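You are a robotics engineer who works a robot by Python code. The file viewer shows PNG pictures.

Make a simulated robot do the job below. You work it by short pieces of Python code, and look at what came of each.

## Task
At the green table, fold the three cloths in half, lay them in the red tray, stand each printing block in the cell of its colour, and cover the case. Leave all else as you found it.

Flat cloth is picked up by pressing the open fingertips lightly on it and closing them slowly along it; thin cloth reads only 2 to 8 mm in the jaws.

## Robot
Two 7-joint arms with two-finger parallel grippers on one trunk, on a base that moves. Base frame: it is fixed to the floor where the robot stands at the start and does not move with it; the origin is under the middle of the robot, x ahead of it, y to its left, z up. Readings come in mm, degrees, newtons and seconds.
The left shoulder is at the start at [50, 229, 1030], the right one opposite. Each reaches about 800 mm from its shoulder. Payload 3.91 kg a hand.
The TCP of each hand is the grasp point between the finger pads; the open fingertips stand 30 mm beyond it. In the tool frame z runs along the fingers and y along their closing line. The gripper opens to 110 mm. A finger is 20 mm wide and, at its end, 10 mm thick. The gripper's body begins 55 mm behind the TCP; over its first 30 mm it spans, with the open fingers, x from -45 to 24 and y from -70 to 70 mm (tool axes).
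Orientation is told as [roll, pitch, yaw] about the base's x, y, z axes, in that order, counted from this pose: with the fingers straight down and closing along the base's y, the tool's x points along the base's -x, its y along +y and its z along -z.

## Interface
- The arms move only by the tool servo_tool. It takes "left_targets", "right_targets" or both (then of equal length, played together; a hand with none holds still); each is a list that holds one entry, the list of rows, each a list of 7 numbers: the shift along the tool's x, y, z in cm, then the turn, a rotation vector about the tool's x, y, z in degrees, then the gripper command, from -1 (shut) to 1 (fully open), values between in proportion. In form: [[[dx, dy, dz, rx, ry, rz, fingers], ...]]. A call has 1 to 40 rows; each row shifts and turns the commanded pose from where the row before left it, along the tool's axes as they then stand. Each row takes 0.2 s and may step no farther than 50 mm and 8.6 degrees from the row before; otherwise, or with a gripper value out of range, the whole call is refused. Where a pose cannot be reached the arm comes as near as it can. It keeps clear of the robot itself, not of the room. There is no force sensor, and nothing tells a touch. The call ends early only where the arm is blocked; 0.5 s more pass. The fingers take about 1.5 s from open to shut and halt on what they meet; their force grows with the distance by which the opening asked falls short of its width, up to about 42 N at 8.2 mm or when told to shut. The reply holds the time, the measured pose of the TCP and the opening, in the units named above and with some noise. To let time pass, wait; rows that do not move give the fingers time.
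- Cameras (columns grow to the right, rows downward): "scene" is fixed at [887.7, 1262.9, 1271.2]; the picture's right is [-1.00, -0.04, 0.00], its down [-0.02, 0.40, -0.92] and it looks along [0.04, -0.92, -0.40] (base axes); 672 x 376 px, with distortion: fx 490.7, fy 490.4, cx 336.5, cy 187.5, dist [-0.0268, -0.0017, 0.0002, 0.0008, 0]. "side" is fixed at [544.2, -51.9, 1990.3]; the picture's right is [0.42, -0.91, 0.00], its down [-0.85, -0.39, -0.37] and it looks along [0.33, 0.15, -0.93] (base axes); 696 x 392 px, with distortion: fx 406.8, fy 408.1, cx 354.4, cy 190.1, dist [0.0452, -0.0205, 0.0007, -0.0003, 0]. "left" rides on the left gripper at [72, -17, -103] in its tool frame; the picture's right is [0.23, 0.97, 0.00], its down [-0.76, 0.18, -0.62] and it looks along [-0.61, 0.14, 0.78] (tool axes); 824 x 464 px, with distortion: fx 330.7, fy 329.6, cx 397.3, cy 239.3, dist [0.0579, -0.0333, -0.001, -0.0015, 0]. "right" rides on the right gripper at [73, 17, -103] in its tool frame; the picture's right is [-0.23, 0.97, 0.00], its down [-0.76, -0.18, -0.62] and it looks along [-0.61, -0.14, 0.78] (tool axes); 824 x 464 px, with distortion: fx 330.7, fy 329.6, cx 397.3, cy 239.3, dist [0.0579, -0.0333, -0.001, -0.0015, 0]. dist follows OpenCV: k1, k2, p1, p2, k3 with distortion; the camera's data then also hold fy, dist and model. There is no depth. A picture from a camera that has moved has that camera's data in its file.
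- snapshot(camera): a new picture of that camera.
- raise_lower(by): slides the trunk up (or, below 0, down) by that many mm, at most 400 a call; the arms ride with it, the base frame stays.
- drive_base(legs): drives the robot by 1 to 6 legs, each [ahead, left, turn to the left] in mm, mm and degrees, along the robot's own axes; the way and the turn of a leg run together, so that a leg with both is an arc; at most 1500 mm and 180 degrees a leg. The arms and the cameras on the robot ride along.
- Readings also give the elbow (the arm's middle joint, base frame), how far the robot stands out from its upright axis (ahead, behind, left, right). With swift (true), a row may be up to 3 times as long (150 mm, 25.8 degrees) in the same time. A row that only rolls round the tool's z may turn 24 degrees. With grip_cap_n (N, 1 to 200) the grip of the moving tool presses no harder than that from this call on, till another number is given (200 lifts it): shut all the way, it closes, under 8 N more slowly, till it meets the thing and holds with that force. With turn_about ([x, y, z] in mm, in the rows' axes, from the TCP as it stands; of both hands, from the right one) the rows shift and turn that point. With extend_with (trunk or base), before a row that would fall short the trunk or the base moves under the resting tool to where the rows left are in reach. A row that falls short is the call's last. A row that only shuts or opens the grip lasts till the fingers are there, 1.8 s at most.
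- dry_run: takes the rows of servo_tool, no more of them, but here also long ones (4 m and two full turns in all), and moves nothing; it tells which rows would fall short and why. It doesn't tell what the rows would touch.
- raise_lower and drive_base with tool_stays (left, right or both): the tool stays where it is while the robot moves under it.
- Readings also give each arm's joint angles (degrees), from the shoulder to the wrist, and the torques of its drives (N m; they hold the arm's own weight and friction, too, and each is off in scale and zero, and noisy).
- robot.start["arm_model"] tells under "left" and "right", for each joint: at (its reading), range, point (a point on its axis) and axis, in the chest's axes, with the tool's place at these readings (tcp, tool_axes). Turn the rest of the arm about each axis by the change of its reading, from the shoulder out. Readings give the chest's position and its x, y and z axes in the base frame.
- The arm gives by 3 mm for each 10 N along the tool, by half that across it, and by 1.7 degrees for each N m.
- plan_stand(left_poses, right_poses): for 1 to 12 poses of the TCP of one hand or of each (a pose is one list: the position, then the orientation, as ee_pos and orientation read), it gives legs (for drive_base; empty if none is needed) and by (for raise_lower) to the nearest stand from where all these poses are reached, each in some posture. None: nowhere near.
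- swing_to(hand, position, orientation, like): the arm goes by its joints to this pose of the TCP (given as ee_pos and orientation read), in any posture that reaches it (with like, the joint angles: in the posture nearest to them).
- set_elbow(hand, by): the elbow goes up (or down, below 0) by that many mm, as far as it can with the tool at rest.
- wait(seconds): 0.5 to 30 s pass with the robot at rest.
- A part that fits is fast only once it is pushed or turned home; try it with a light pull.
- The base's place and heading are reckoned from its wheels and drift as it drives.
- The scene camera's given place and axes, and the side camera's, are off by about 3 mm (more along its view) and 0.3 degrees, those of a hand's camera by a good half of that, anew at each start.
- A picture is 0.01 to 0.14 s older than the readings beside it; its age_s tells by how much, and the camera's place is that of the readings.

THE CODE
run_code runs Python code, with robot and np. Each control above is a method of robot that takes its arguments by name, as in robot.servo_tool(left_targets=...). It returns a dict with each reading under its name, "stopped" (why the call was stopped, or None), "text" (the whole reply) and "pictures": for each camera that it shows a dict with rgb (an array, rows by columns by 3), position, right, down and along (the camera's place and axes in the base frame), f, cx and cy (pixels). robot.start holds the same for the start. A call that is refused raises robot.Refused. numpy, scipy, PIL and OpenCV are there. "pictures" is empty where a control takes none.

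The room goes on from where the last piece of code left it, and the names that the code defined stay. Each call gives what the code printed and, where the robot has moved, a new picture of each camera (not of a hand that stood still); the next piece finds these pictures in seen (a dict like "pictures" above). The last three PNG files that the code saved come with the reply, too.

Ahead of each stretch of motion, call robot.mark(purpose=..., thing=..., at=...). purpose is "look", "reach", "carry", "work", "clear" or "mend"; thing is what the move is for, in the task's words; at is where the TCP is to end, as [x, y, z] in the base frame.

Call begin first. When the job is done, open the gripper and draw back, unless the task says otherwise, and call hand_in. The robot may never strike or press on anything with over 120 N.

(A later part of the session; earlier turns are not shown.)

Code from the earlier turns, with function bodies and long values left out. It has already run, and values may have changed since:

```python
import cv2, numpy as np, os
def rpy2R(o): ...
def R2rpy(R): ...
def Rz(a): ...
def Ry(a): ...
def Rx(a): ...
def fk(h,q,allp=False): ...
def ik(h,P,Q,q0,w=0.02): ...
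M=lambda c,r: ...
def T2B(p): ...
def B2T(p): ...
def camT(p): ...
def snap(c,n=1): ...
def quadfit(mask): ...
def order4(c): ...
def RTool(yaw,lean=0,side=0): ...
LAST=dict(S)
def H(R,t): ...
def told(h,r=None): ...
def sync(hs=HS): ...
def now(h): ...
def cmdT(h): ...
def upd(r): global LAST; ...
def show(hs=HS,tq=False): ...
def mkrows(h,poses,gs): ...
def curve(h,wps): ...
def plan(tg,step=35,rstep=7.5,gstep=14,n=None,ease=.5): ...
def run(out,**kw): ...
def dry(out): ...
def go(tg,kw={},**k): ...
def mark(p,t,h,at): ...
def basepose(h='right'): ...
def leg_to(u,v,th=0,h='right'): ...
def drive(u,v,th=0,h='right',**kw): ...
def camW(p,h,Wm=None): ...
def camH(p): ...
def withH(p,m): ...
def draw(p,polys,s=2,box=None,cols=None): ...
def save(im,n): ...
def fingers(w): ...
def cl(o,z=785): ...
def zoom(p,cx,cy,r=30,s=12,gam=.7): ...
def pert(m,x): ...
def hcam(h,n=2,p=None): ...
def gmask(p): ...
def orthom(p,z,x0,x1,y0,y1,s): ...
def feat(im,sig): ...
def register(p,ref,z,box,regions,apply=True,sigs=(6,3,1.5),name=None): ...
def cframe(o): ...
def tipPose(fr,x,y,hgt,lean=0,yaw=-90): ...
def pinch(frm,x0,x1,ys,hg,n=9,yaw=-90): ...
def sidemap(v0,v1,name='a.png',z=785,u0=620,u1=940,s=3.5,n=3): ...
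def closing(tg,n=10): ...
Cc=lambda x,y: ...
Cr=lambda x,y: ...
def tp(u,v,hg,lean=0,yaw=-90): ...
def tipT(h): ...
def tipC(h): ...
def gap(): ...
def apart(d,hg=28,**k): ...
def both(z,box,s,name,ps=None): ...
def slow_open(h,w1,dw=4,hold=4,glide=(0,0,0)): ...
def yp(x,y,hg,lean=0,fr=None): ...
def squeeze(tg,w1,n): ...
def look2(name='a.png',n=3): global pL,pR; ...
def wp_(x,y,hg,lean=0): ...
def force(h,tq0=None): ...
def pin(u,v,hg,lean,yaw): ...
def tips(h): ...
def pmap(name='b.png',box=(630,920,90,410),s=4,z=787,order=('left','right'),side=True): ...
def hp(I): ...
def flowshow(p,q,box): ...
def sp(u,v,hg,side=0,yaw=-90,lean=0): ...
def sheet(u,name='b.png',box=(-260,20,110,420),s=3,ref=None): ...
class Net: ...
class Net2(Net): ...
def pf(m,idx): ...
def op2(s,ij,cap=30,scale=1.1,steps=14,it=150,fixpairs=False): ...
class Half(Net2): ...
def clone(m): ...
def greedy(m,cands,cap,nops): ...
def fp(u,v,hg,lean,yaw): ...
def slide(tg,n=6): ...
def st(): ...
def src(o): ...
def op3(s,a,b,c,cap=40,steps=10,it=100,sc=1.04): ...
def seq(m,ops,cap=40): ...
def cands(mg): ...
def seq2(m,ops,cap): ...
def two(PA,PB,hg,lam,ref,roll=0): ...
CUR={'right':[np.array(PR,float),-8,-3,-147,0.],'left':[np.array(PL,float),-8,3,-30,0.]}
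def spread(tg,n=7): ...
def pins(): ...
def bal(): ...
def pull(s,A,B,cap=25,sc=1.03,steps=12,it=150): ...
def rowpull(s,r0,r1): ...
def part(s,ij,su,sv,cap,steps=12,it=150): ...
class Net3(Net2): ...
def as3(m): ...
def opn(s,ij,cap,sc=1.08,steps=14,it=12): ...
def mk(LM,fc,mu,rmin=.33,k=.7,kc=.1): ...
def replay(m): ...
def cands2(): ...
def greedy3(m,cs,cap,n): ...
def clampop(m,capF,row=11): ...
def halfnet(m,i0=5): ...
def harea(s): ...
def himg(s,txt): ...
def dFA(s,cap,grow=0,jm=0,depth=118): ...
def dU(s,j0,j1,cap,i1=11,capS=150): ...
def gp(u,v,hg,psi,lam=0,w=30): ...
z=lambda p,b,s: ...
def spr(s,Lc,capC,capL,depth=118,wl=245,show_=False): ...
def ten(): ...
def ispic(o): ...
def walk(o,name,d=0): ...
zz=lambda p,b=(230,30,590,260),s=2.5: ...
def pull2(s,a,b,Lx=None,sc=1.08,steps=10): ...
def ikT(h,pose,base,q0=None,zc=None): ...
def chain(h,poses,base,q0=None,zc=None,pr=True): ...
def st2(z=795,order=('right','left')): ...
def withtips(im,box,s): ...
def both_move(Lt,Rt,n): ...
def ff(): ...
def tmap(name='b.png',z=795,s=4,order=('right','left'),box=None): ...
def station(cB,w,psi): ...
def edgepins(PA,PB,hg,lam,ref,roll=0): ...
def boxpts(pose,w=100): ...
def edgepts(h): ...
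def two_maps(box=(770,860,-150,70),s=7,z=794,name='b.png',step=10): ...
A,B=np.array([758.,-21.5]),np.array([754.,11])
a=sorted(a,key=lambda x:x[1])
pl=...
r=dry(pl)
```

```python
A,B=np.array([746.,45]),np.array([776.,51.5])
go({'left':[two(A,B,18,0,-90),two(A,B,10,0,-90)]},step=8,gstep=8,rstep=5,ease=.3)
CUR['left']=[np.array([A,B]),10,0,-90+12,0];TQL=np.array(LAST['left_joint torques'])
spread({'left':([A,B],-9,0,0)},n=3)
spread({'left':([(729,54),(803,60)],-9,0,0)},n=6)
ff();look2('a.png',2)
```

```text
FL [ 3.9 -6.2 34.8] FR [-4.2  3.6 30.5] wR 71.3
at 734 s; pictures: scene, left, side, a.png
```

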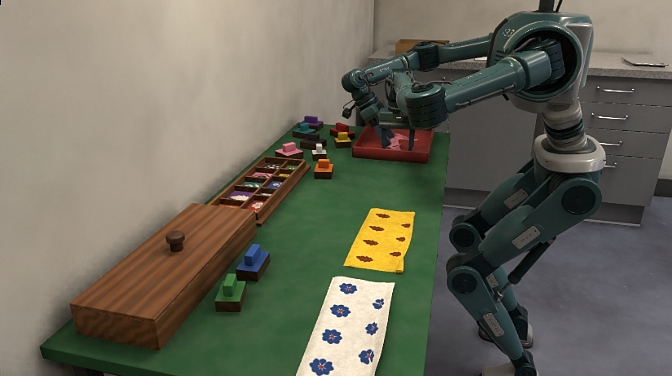

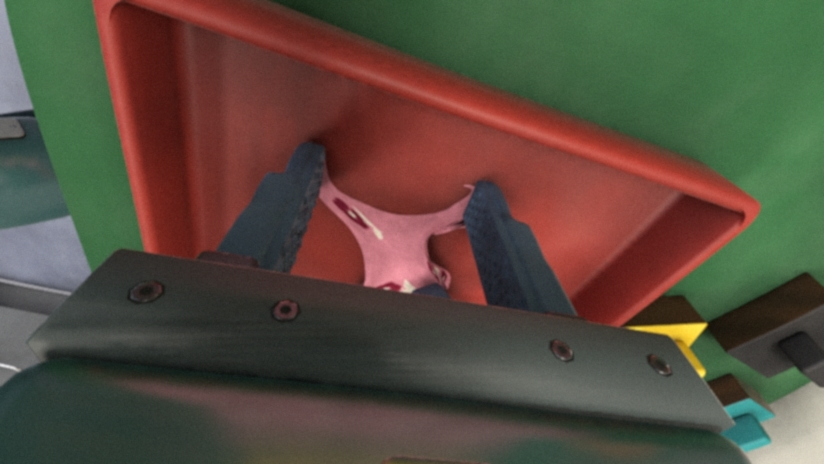

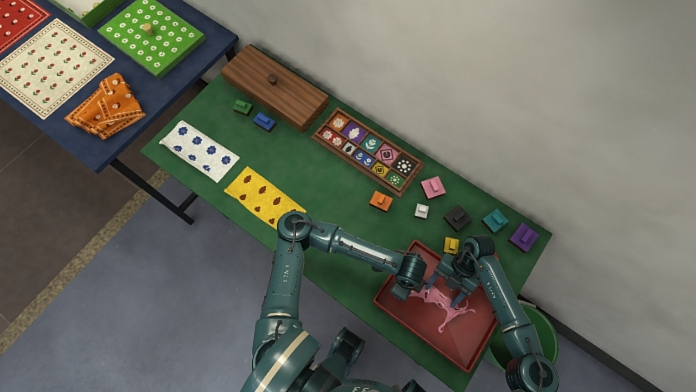

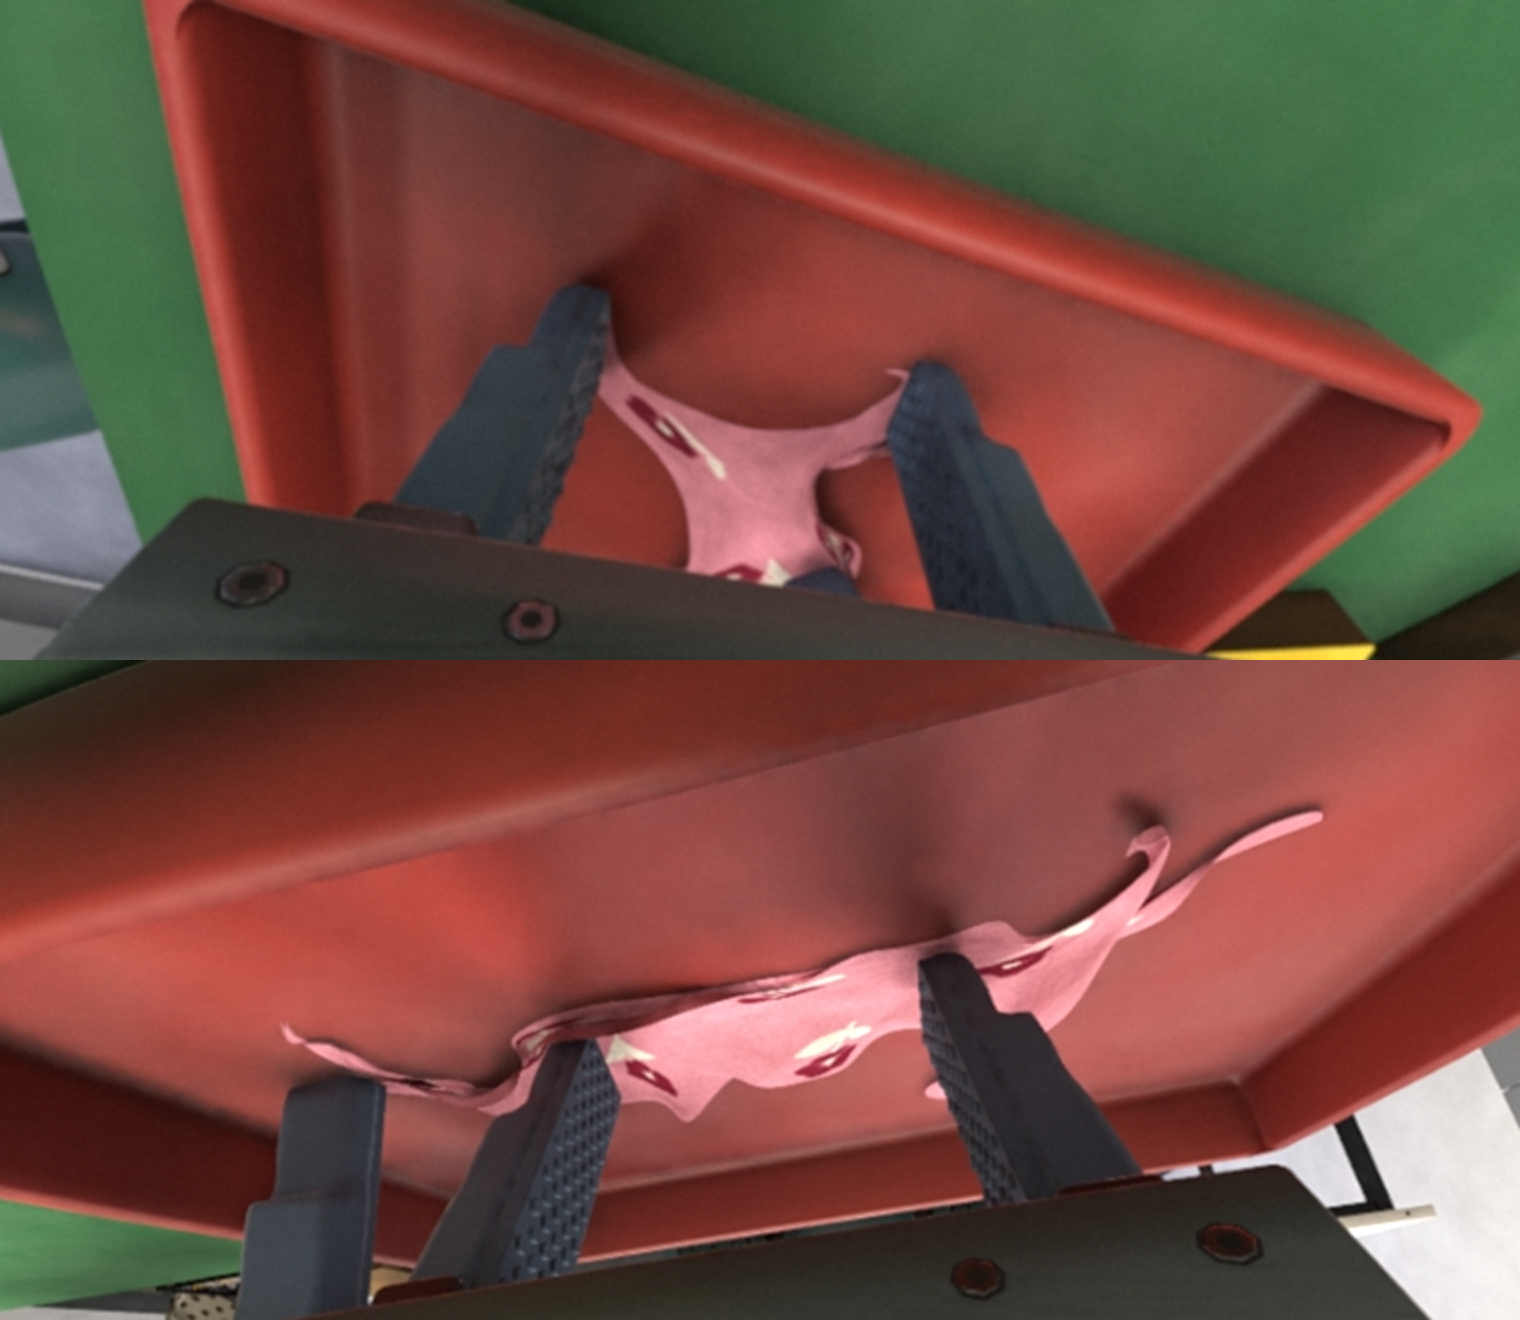

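```python
spread({'left':([(712,62),(829,66)],-9,0,0)},n=5)
ff();look2('a.png',3);tmap('b.png',794,5,order=('left','right'));print([np.mean(q,0) for q in tips('left')])
```

```text
FL [-4.4 -9.2 35.1] FR [-5.8  7.9 27.7] wR 71.3
[array([712.1,  53.4, 791.9]), array([828.4,  58.1, 792.7])]
at 737 s; pictures: scene, left, side, a.png, b.png
```

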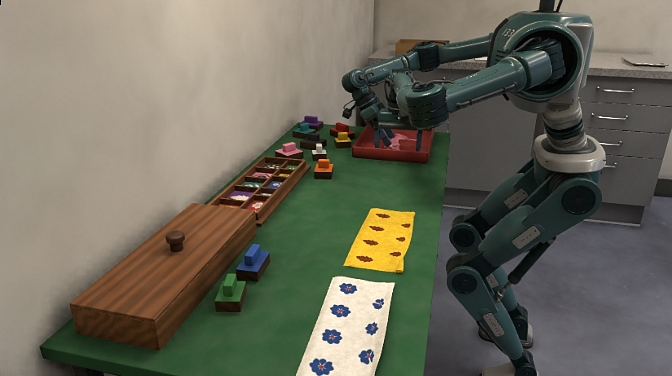

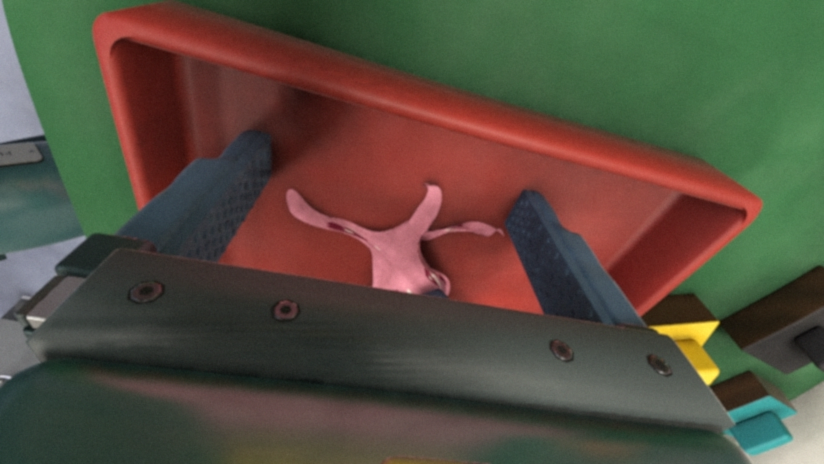

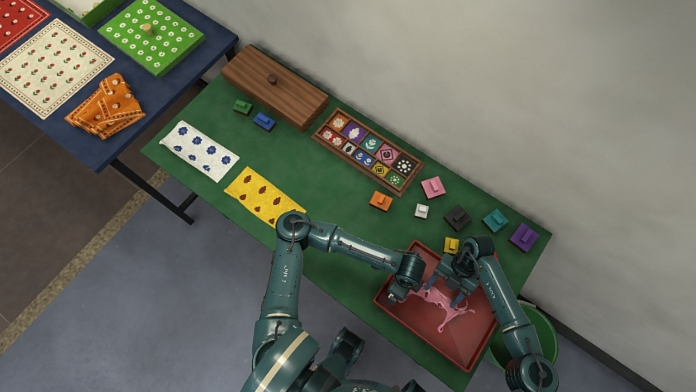

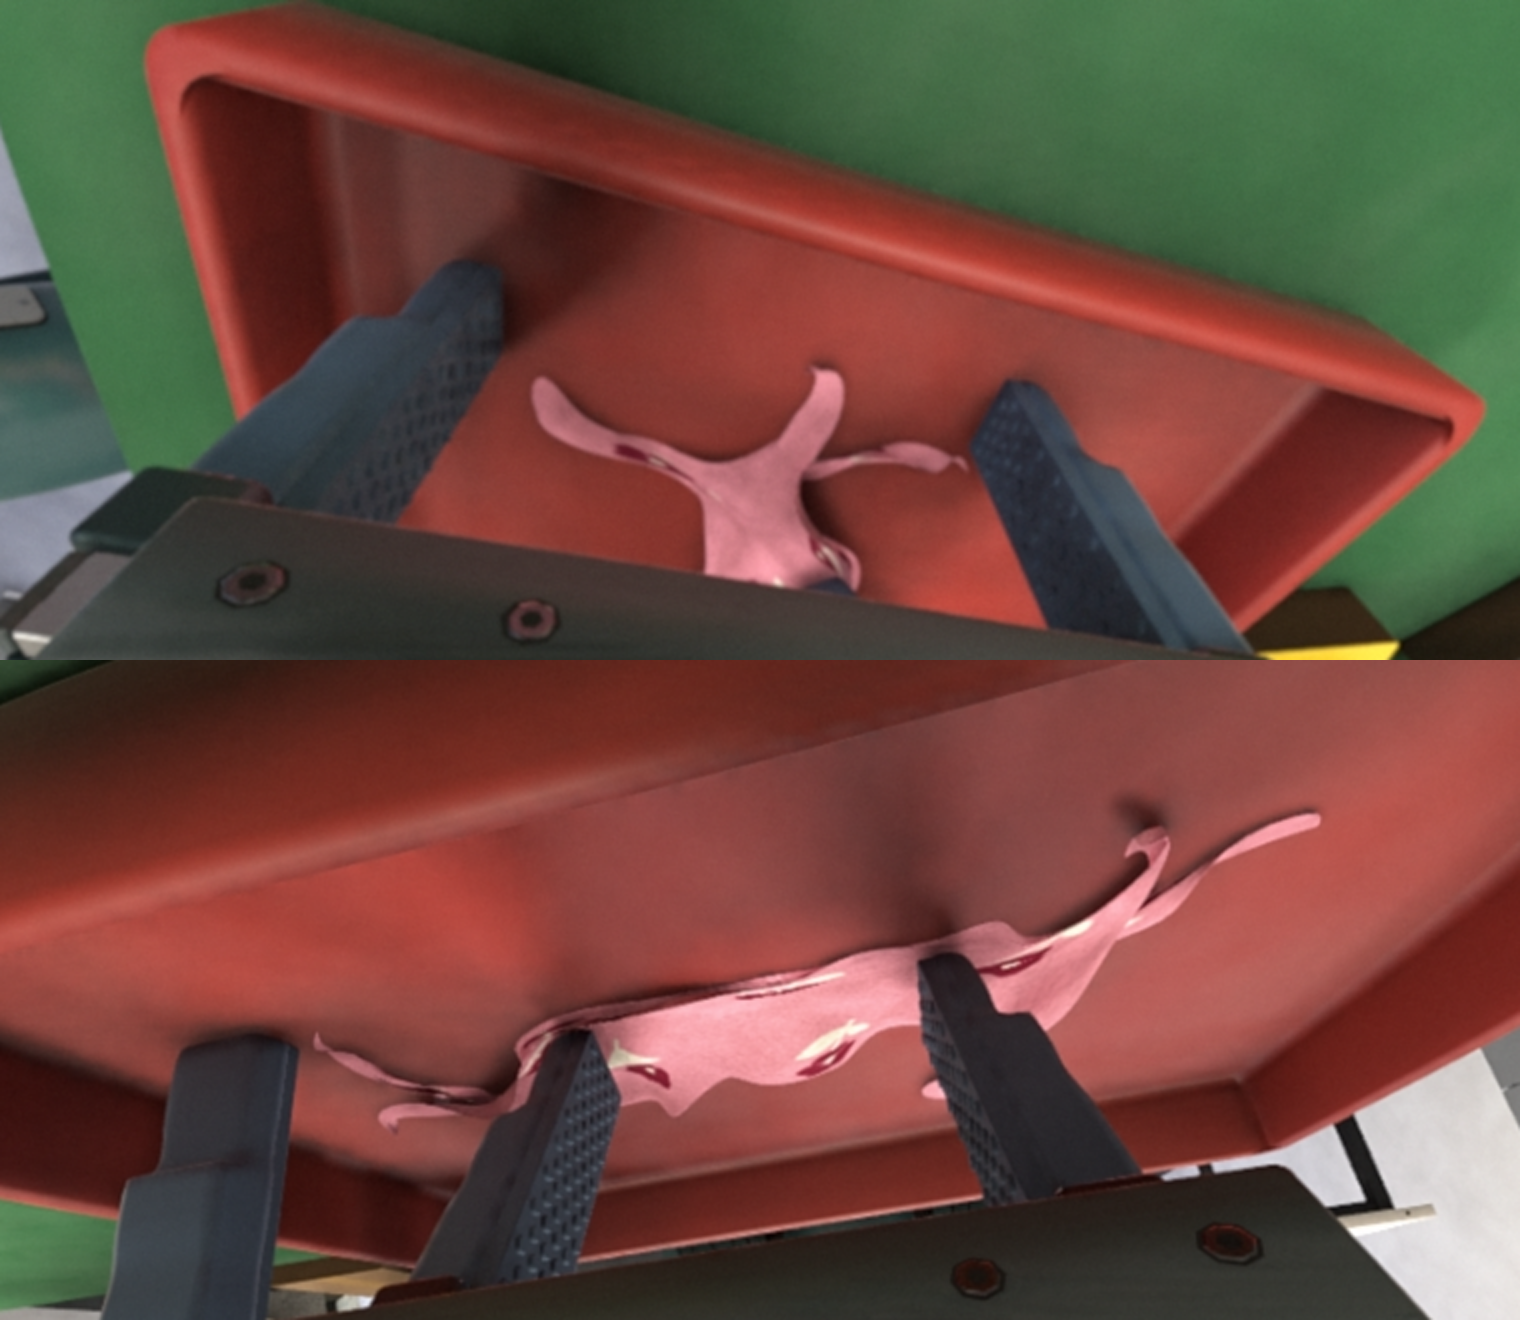

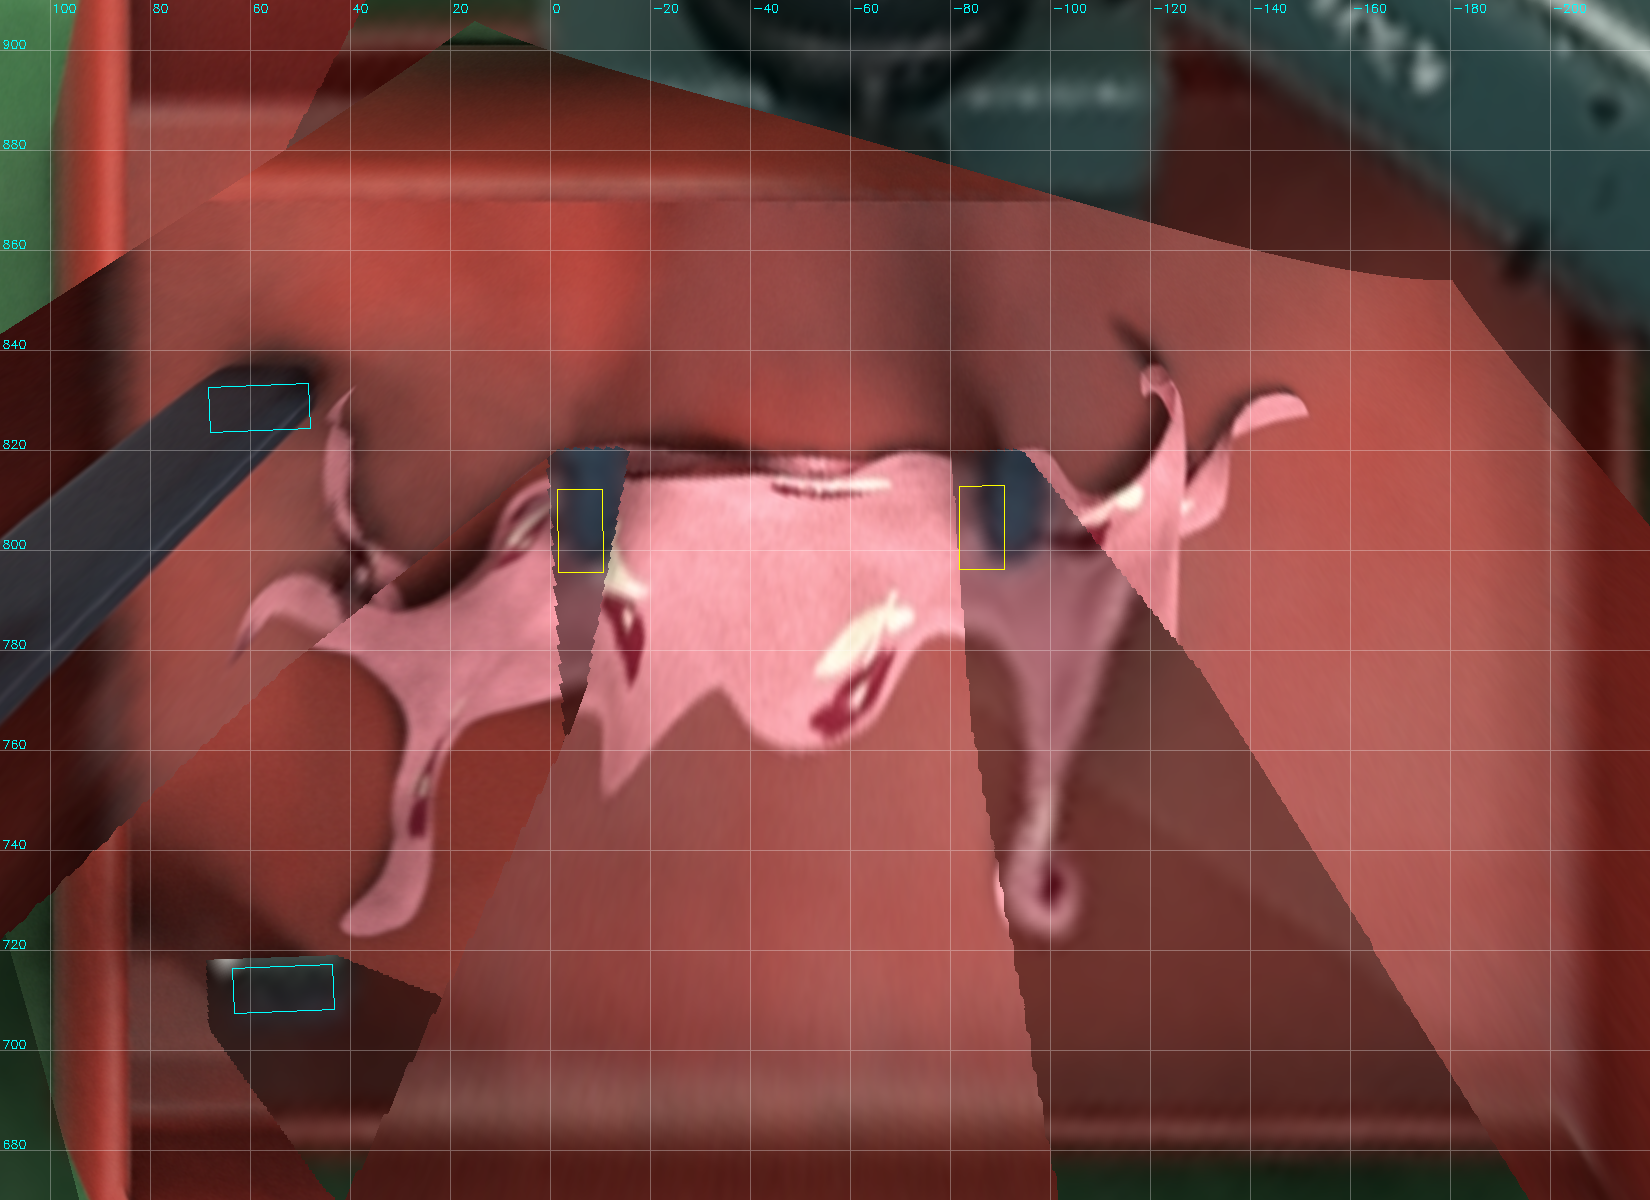

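```python
mark('mend','pink cloth: pinch each pair of corners together','left',[803,51,820])
a=sorted([np.mean(q,0)[:2] for q in tips('left')],key=lambda x:x[0]);e=edgepts('right');e=e[np.argsort(-e[:,1])][:,:2]
wl=[two(a[0],a[1],7,0,-90),two(a[0],a[1],24,0,-90),gp(788,54,32,-102,0,85),gp(803,51,26,-114,0,60)]
wr=[edgepins(e[0],e[1],8,33,-180),edgepins(e[0]+[3,0],e[1]+[3,0],28,31,-180),gp(826,-95,44,-203,14,60),gp(828,-131,34,-225,0,48)]
pl=plan({'left':wl,'right':wr},step=18,rstep=7,gstep=12,ease=.3);r=dry(pl)
if 'every row' in r['text']:
    run(pl);show();look2('a.png',3);tmap('b.png',794,5,order=('left','right'))
```

```text
12 rows: every row is in reach
left T [803.2  51.  838. ] rpy [  -0.3   -0.2 -114. ] lag [ 0.2 -0.  -3. ] w 59.6 q [ 75.4  34.1 -84.7 105.8  78.  -90.5 -42. ] elb [ 693.  331. 1030.] 
right T [ 826.4 -132.1  847.4] rpy [  0.   0. 135.] lag [-1.6 -1.1 -1.6] w 47.8 q [ 87.1  27.7 -96.9  98.9 -93.8  82.3 116.4] elb [ 713. -408. 1079.] 
t 740.6 chest [ 380.5  -51.1 1095.7]
at 741 s; pictures: scene, right, left, side, a.png, b.png
```

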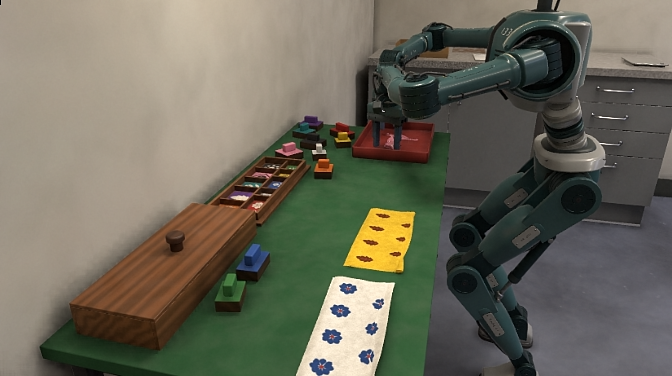

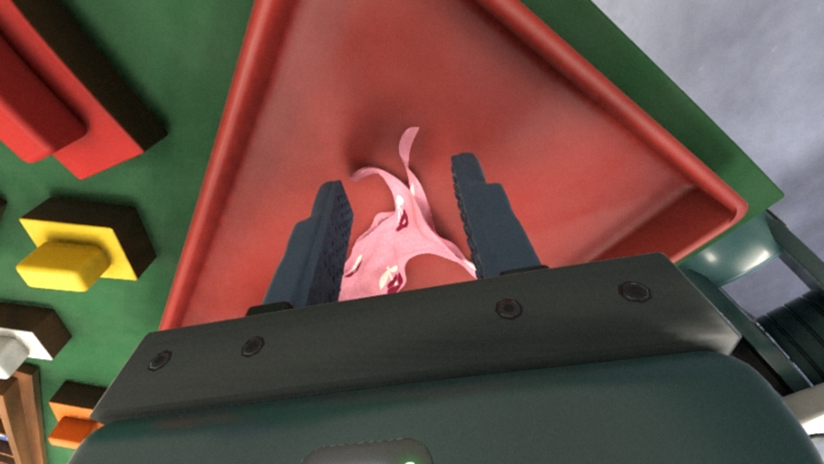

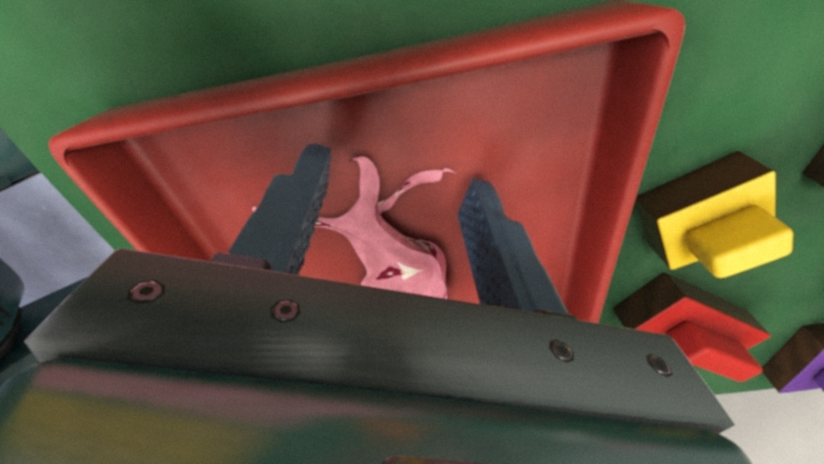

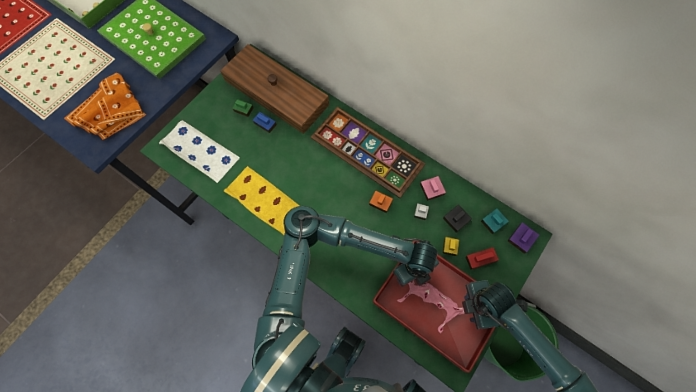

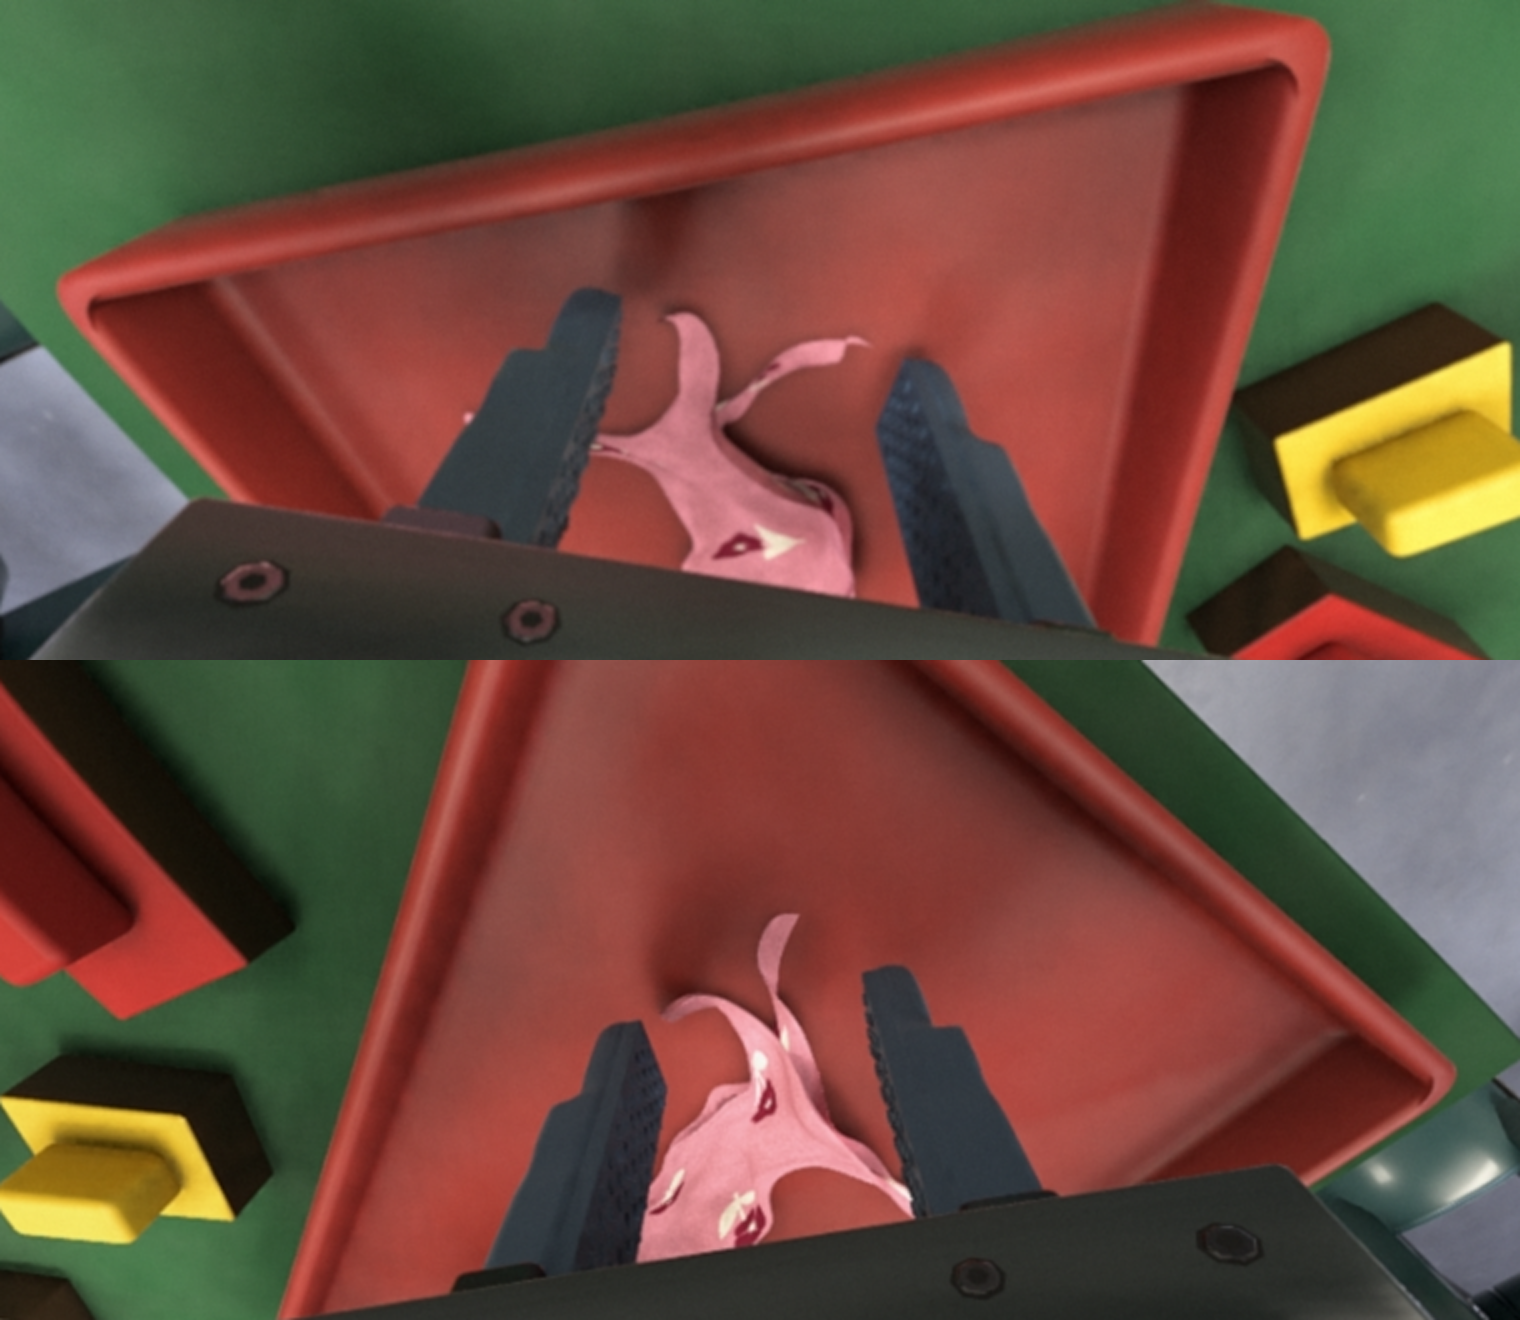

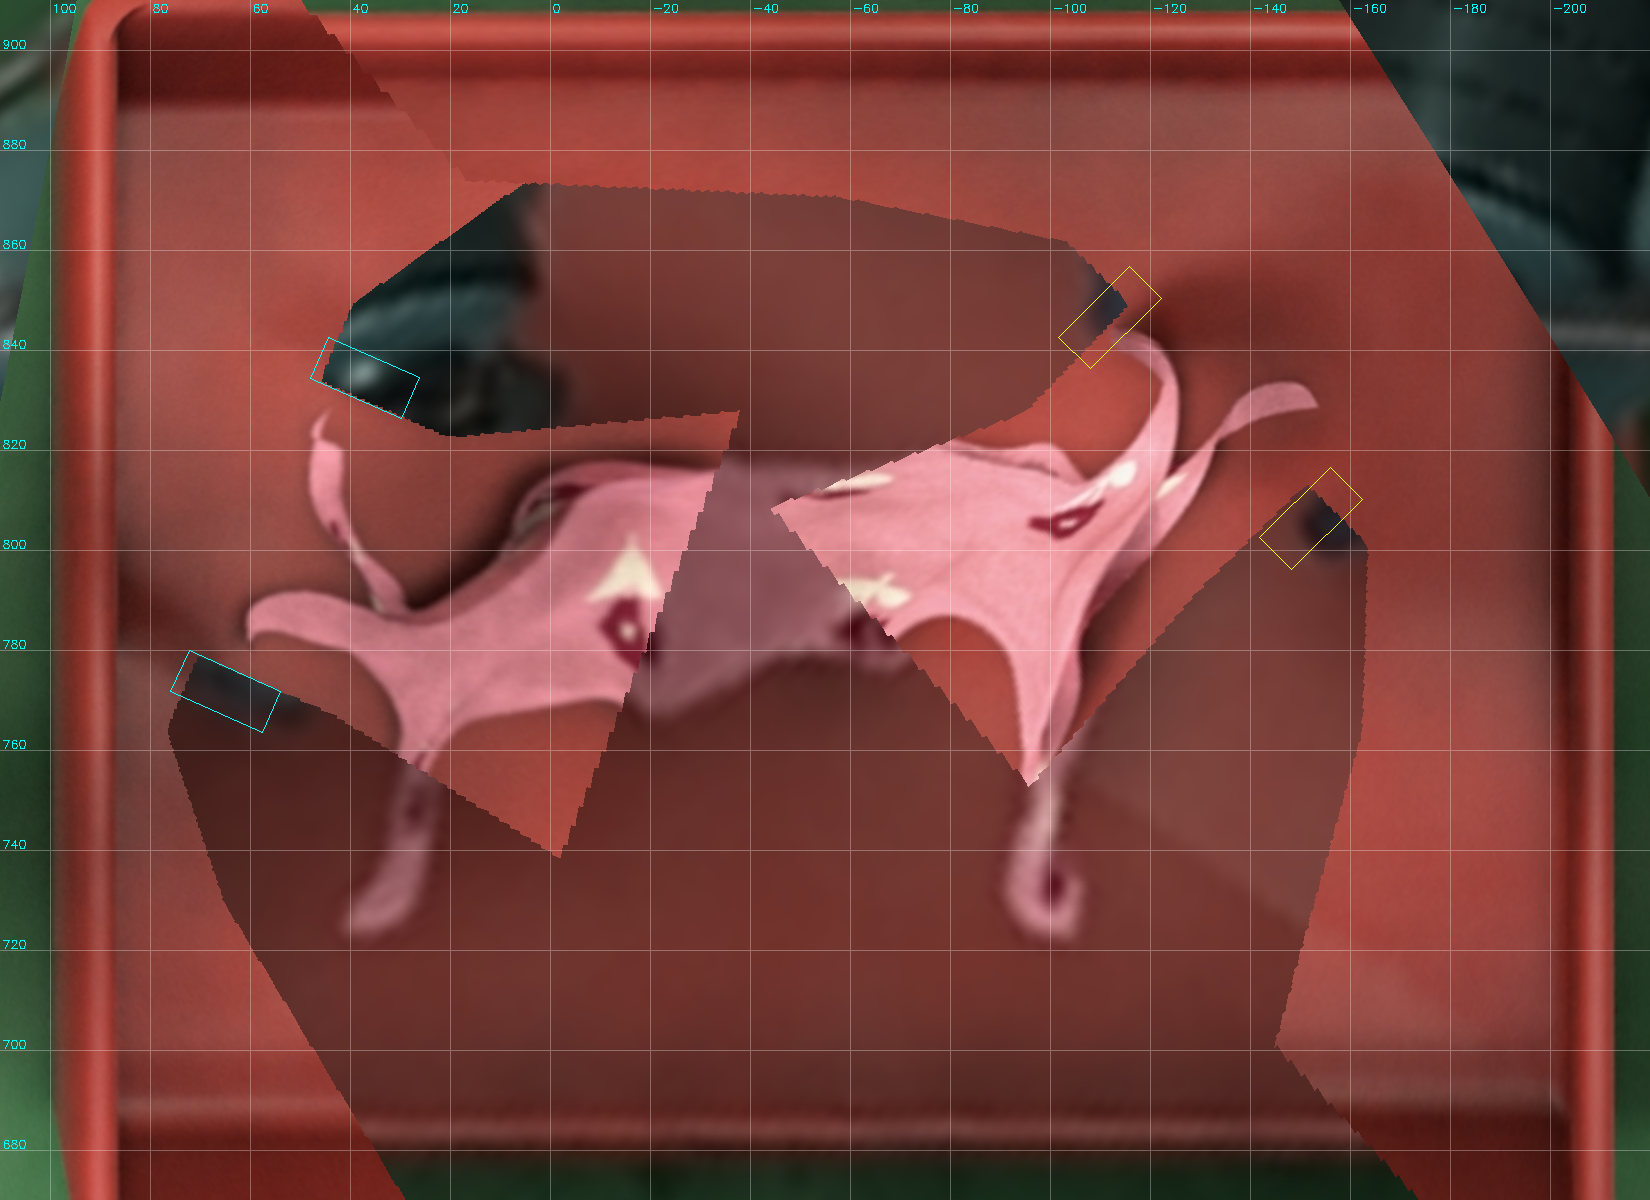

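```python
cl=(802.5,50.5);cr=(834,-131)
go({'left':[gp(*cl,20,-130,0,54),gp(*cl,8,-133,0,53)],'right':[gp(*cr,24,-202,0,52),gp(*cr,8.3,-197,0,52)]},step=9,rstep=7,ease=.3)
TQL=np.array(LAST['left_joint torques']);TQR=np.array(LAST['right_joint torques'])
show();look2('c.png',2)
```

```text
left T [803.   50.3 822.7] rpy [  -0.1    0.1 -133.1] lag [ 0.5 -0.2 -0.3] w 53.4 q [ 74.6  33.8 -86.5 105.2  76.3 -88.5 -61. ] elb [ 693.  329. 1026.] 
right T [ 832.  -131.6  823.3] rpy [  0.2   0.2 163.2] lag [-2.  -0.6  0. ] w 52.0 q [ 84.9  26.7 -98.5  96.3 -95.9  80.   87.2] elb [ 715. -402. 1068.] 
t 742.3 chest [ 379.9  -50.8 1096. ]
at 742 s; pictures: scene, right, left, side, c.png
```

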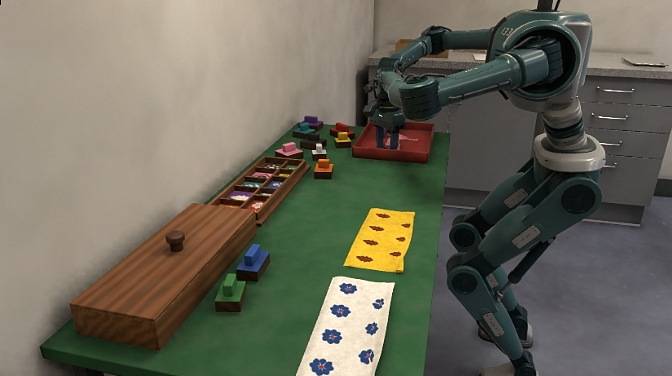

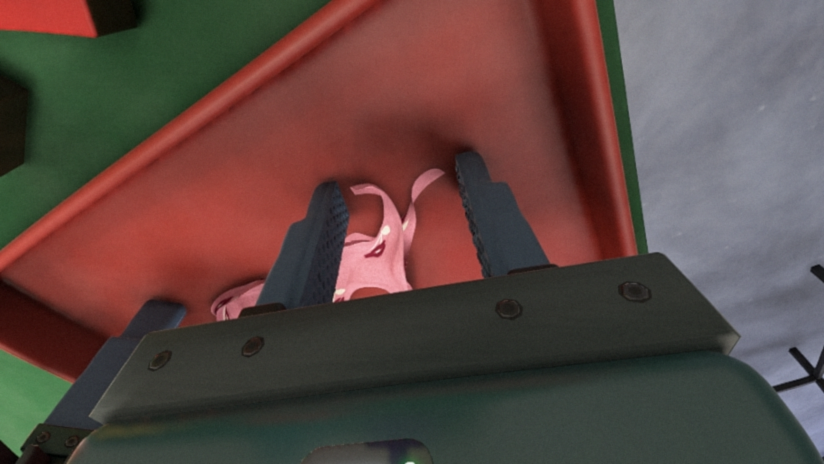

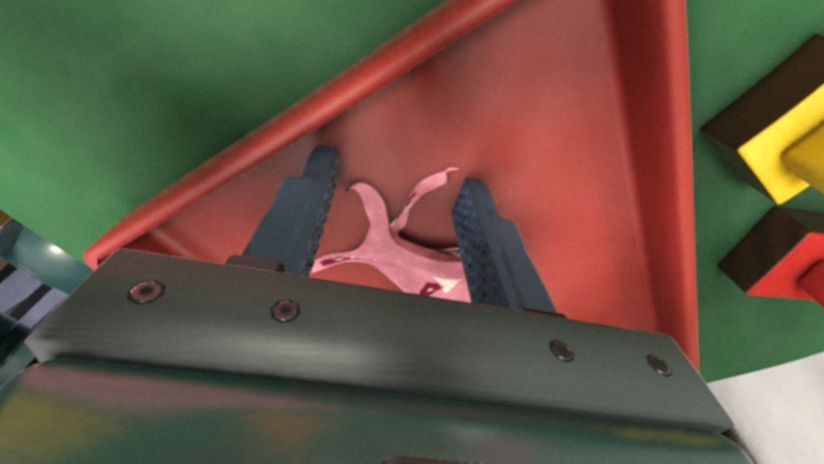

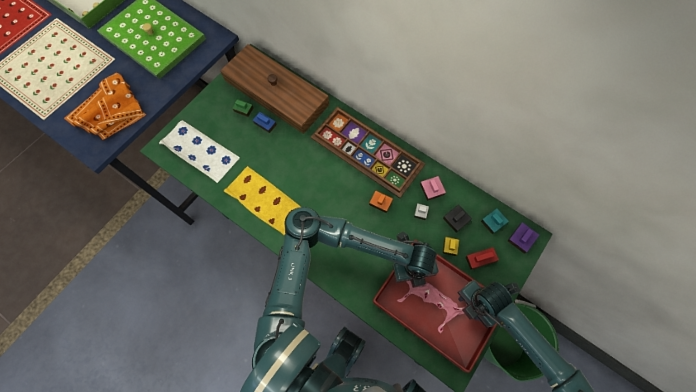

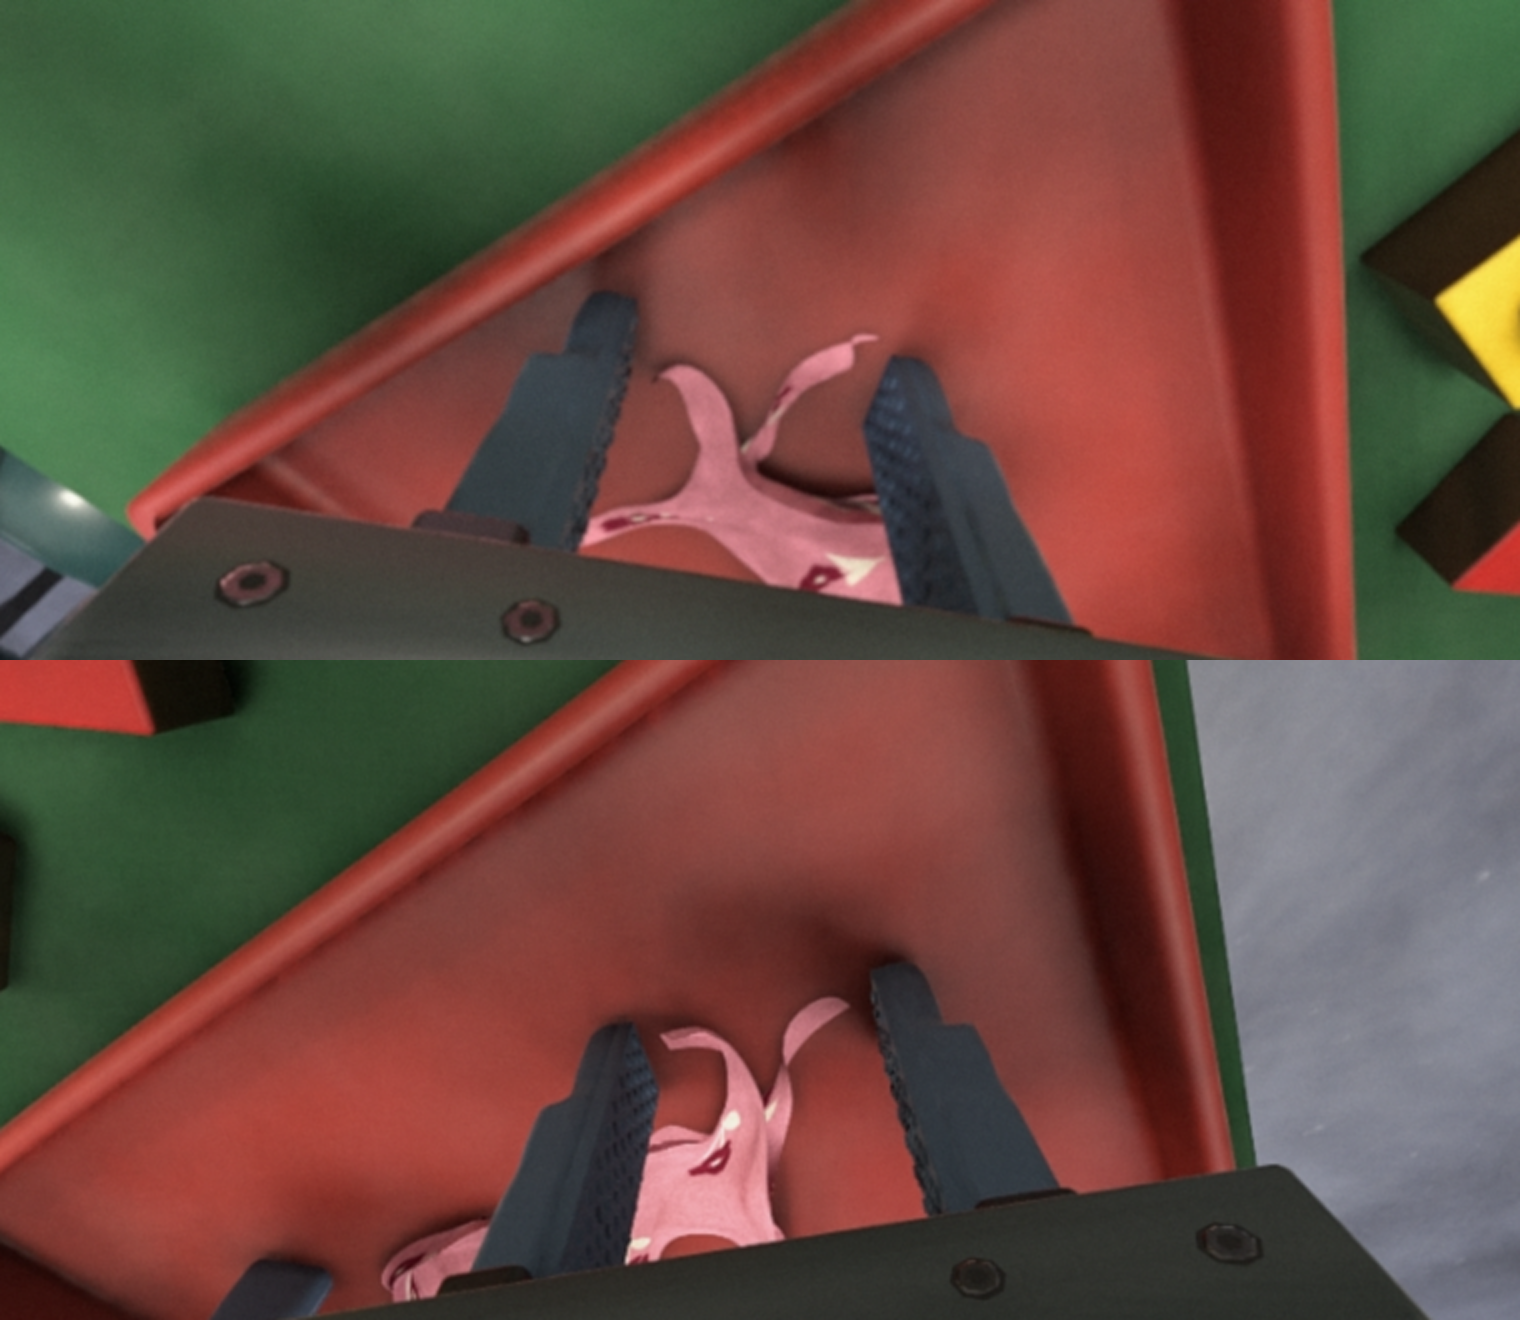

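```python
pl_=gp(798.5,48,5.8,-133);pr_=gp(834,-131,6.6,-197)
slide({'left':(*gp(800,48,5.8,-133)[:2],48),'right':(*pr_[:2],47)},n=2)
closing({'left':pl_[:2],'right':pr_[:2]},n=9)
show();look2('a.png',2)
```

```text
left T [799.6  47.3 822.3] rpy [   0.1    0.1 -133.3] lag [ 1.1 -0.7  1.5] w 1.8 q [ 74.4  33.6 -86.5 105.8  76.  -88.5 -60.4] elb [ 694.  328. 1024.] 
right T [ 832.2 -132.5  823.3] rpy [  0.2   0.2 163.2] lag [-1.8 -1.5  1.7] w 1.8 q [ 84.9  26.7 -98.5  96.2 -95.9  80.1  87.1] elb [ 715. -402. 1068.] 
t 746.9 chest [ 379.6  -51.1 1095.8]
at 747 s; pictures: scene, right, left, side, a.png
```

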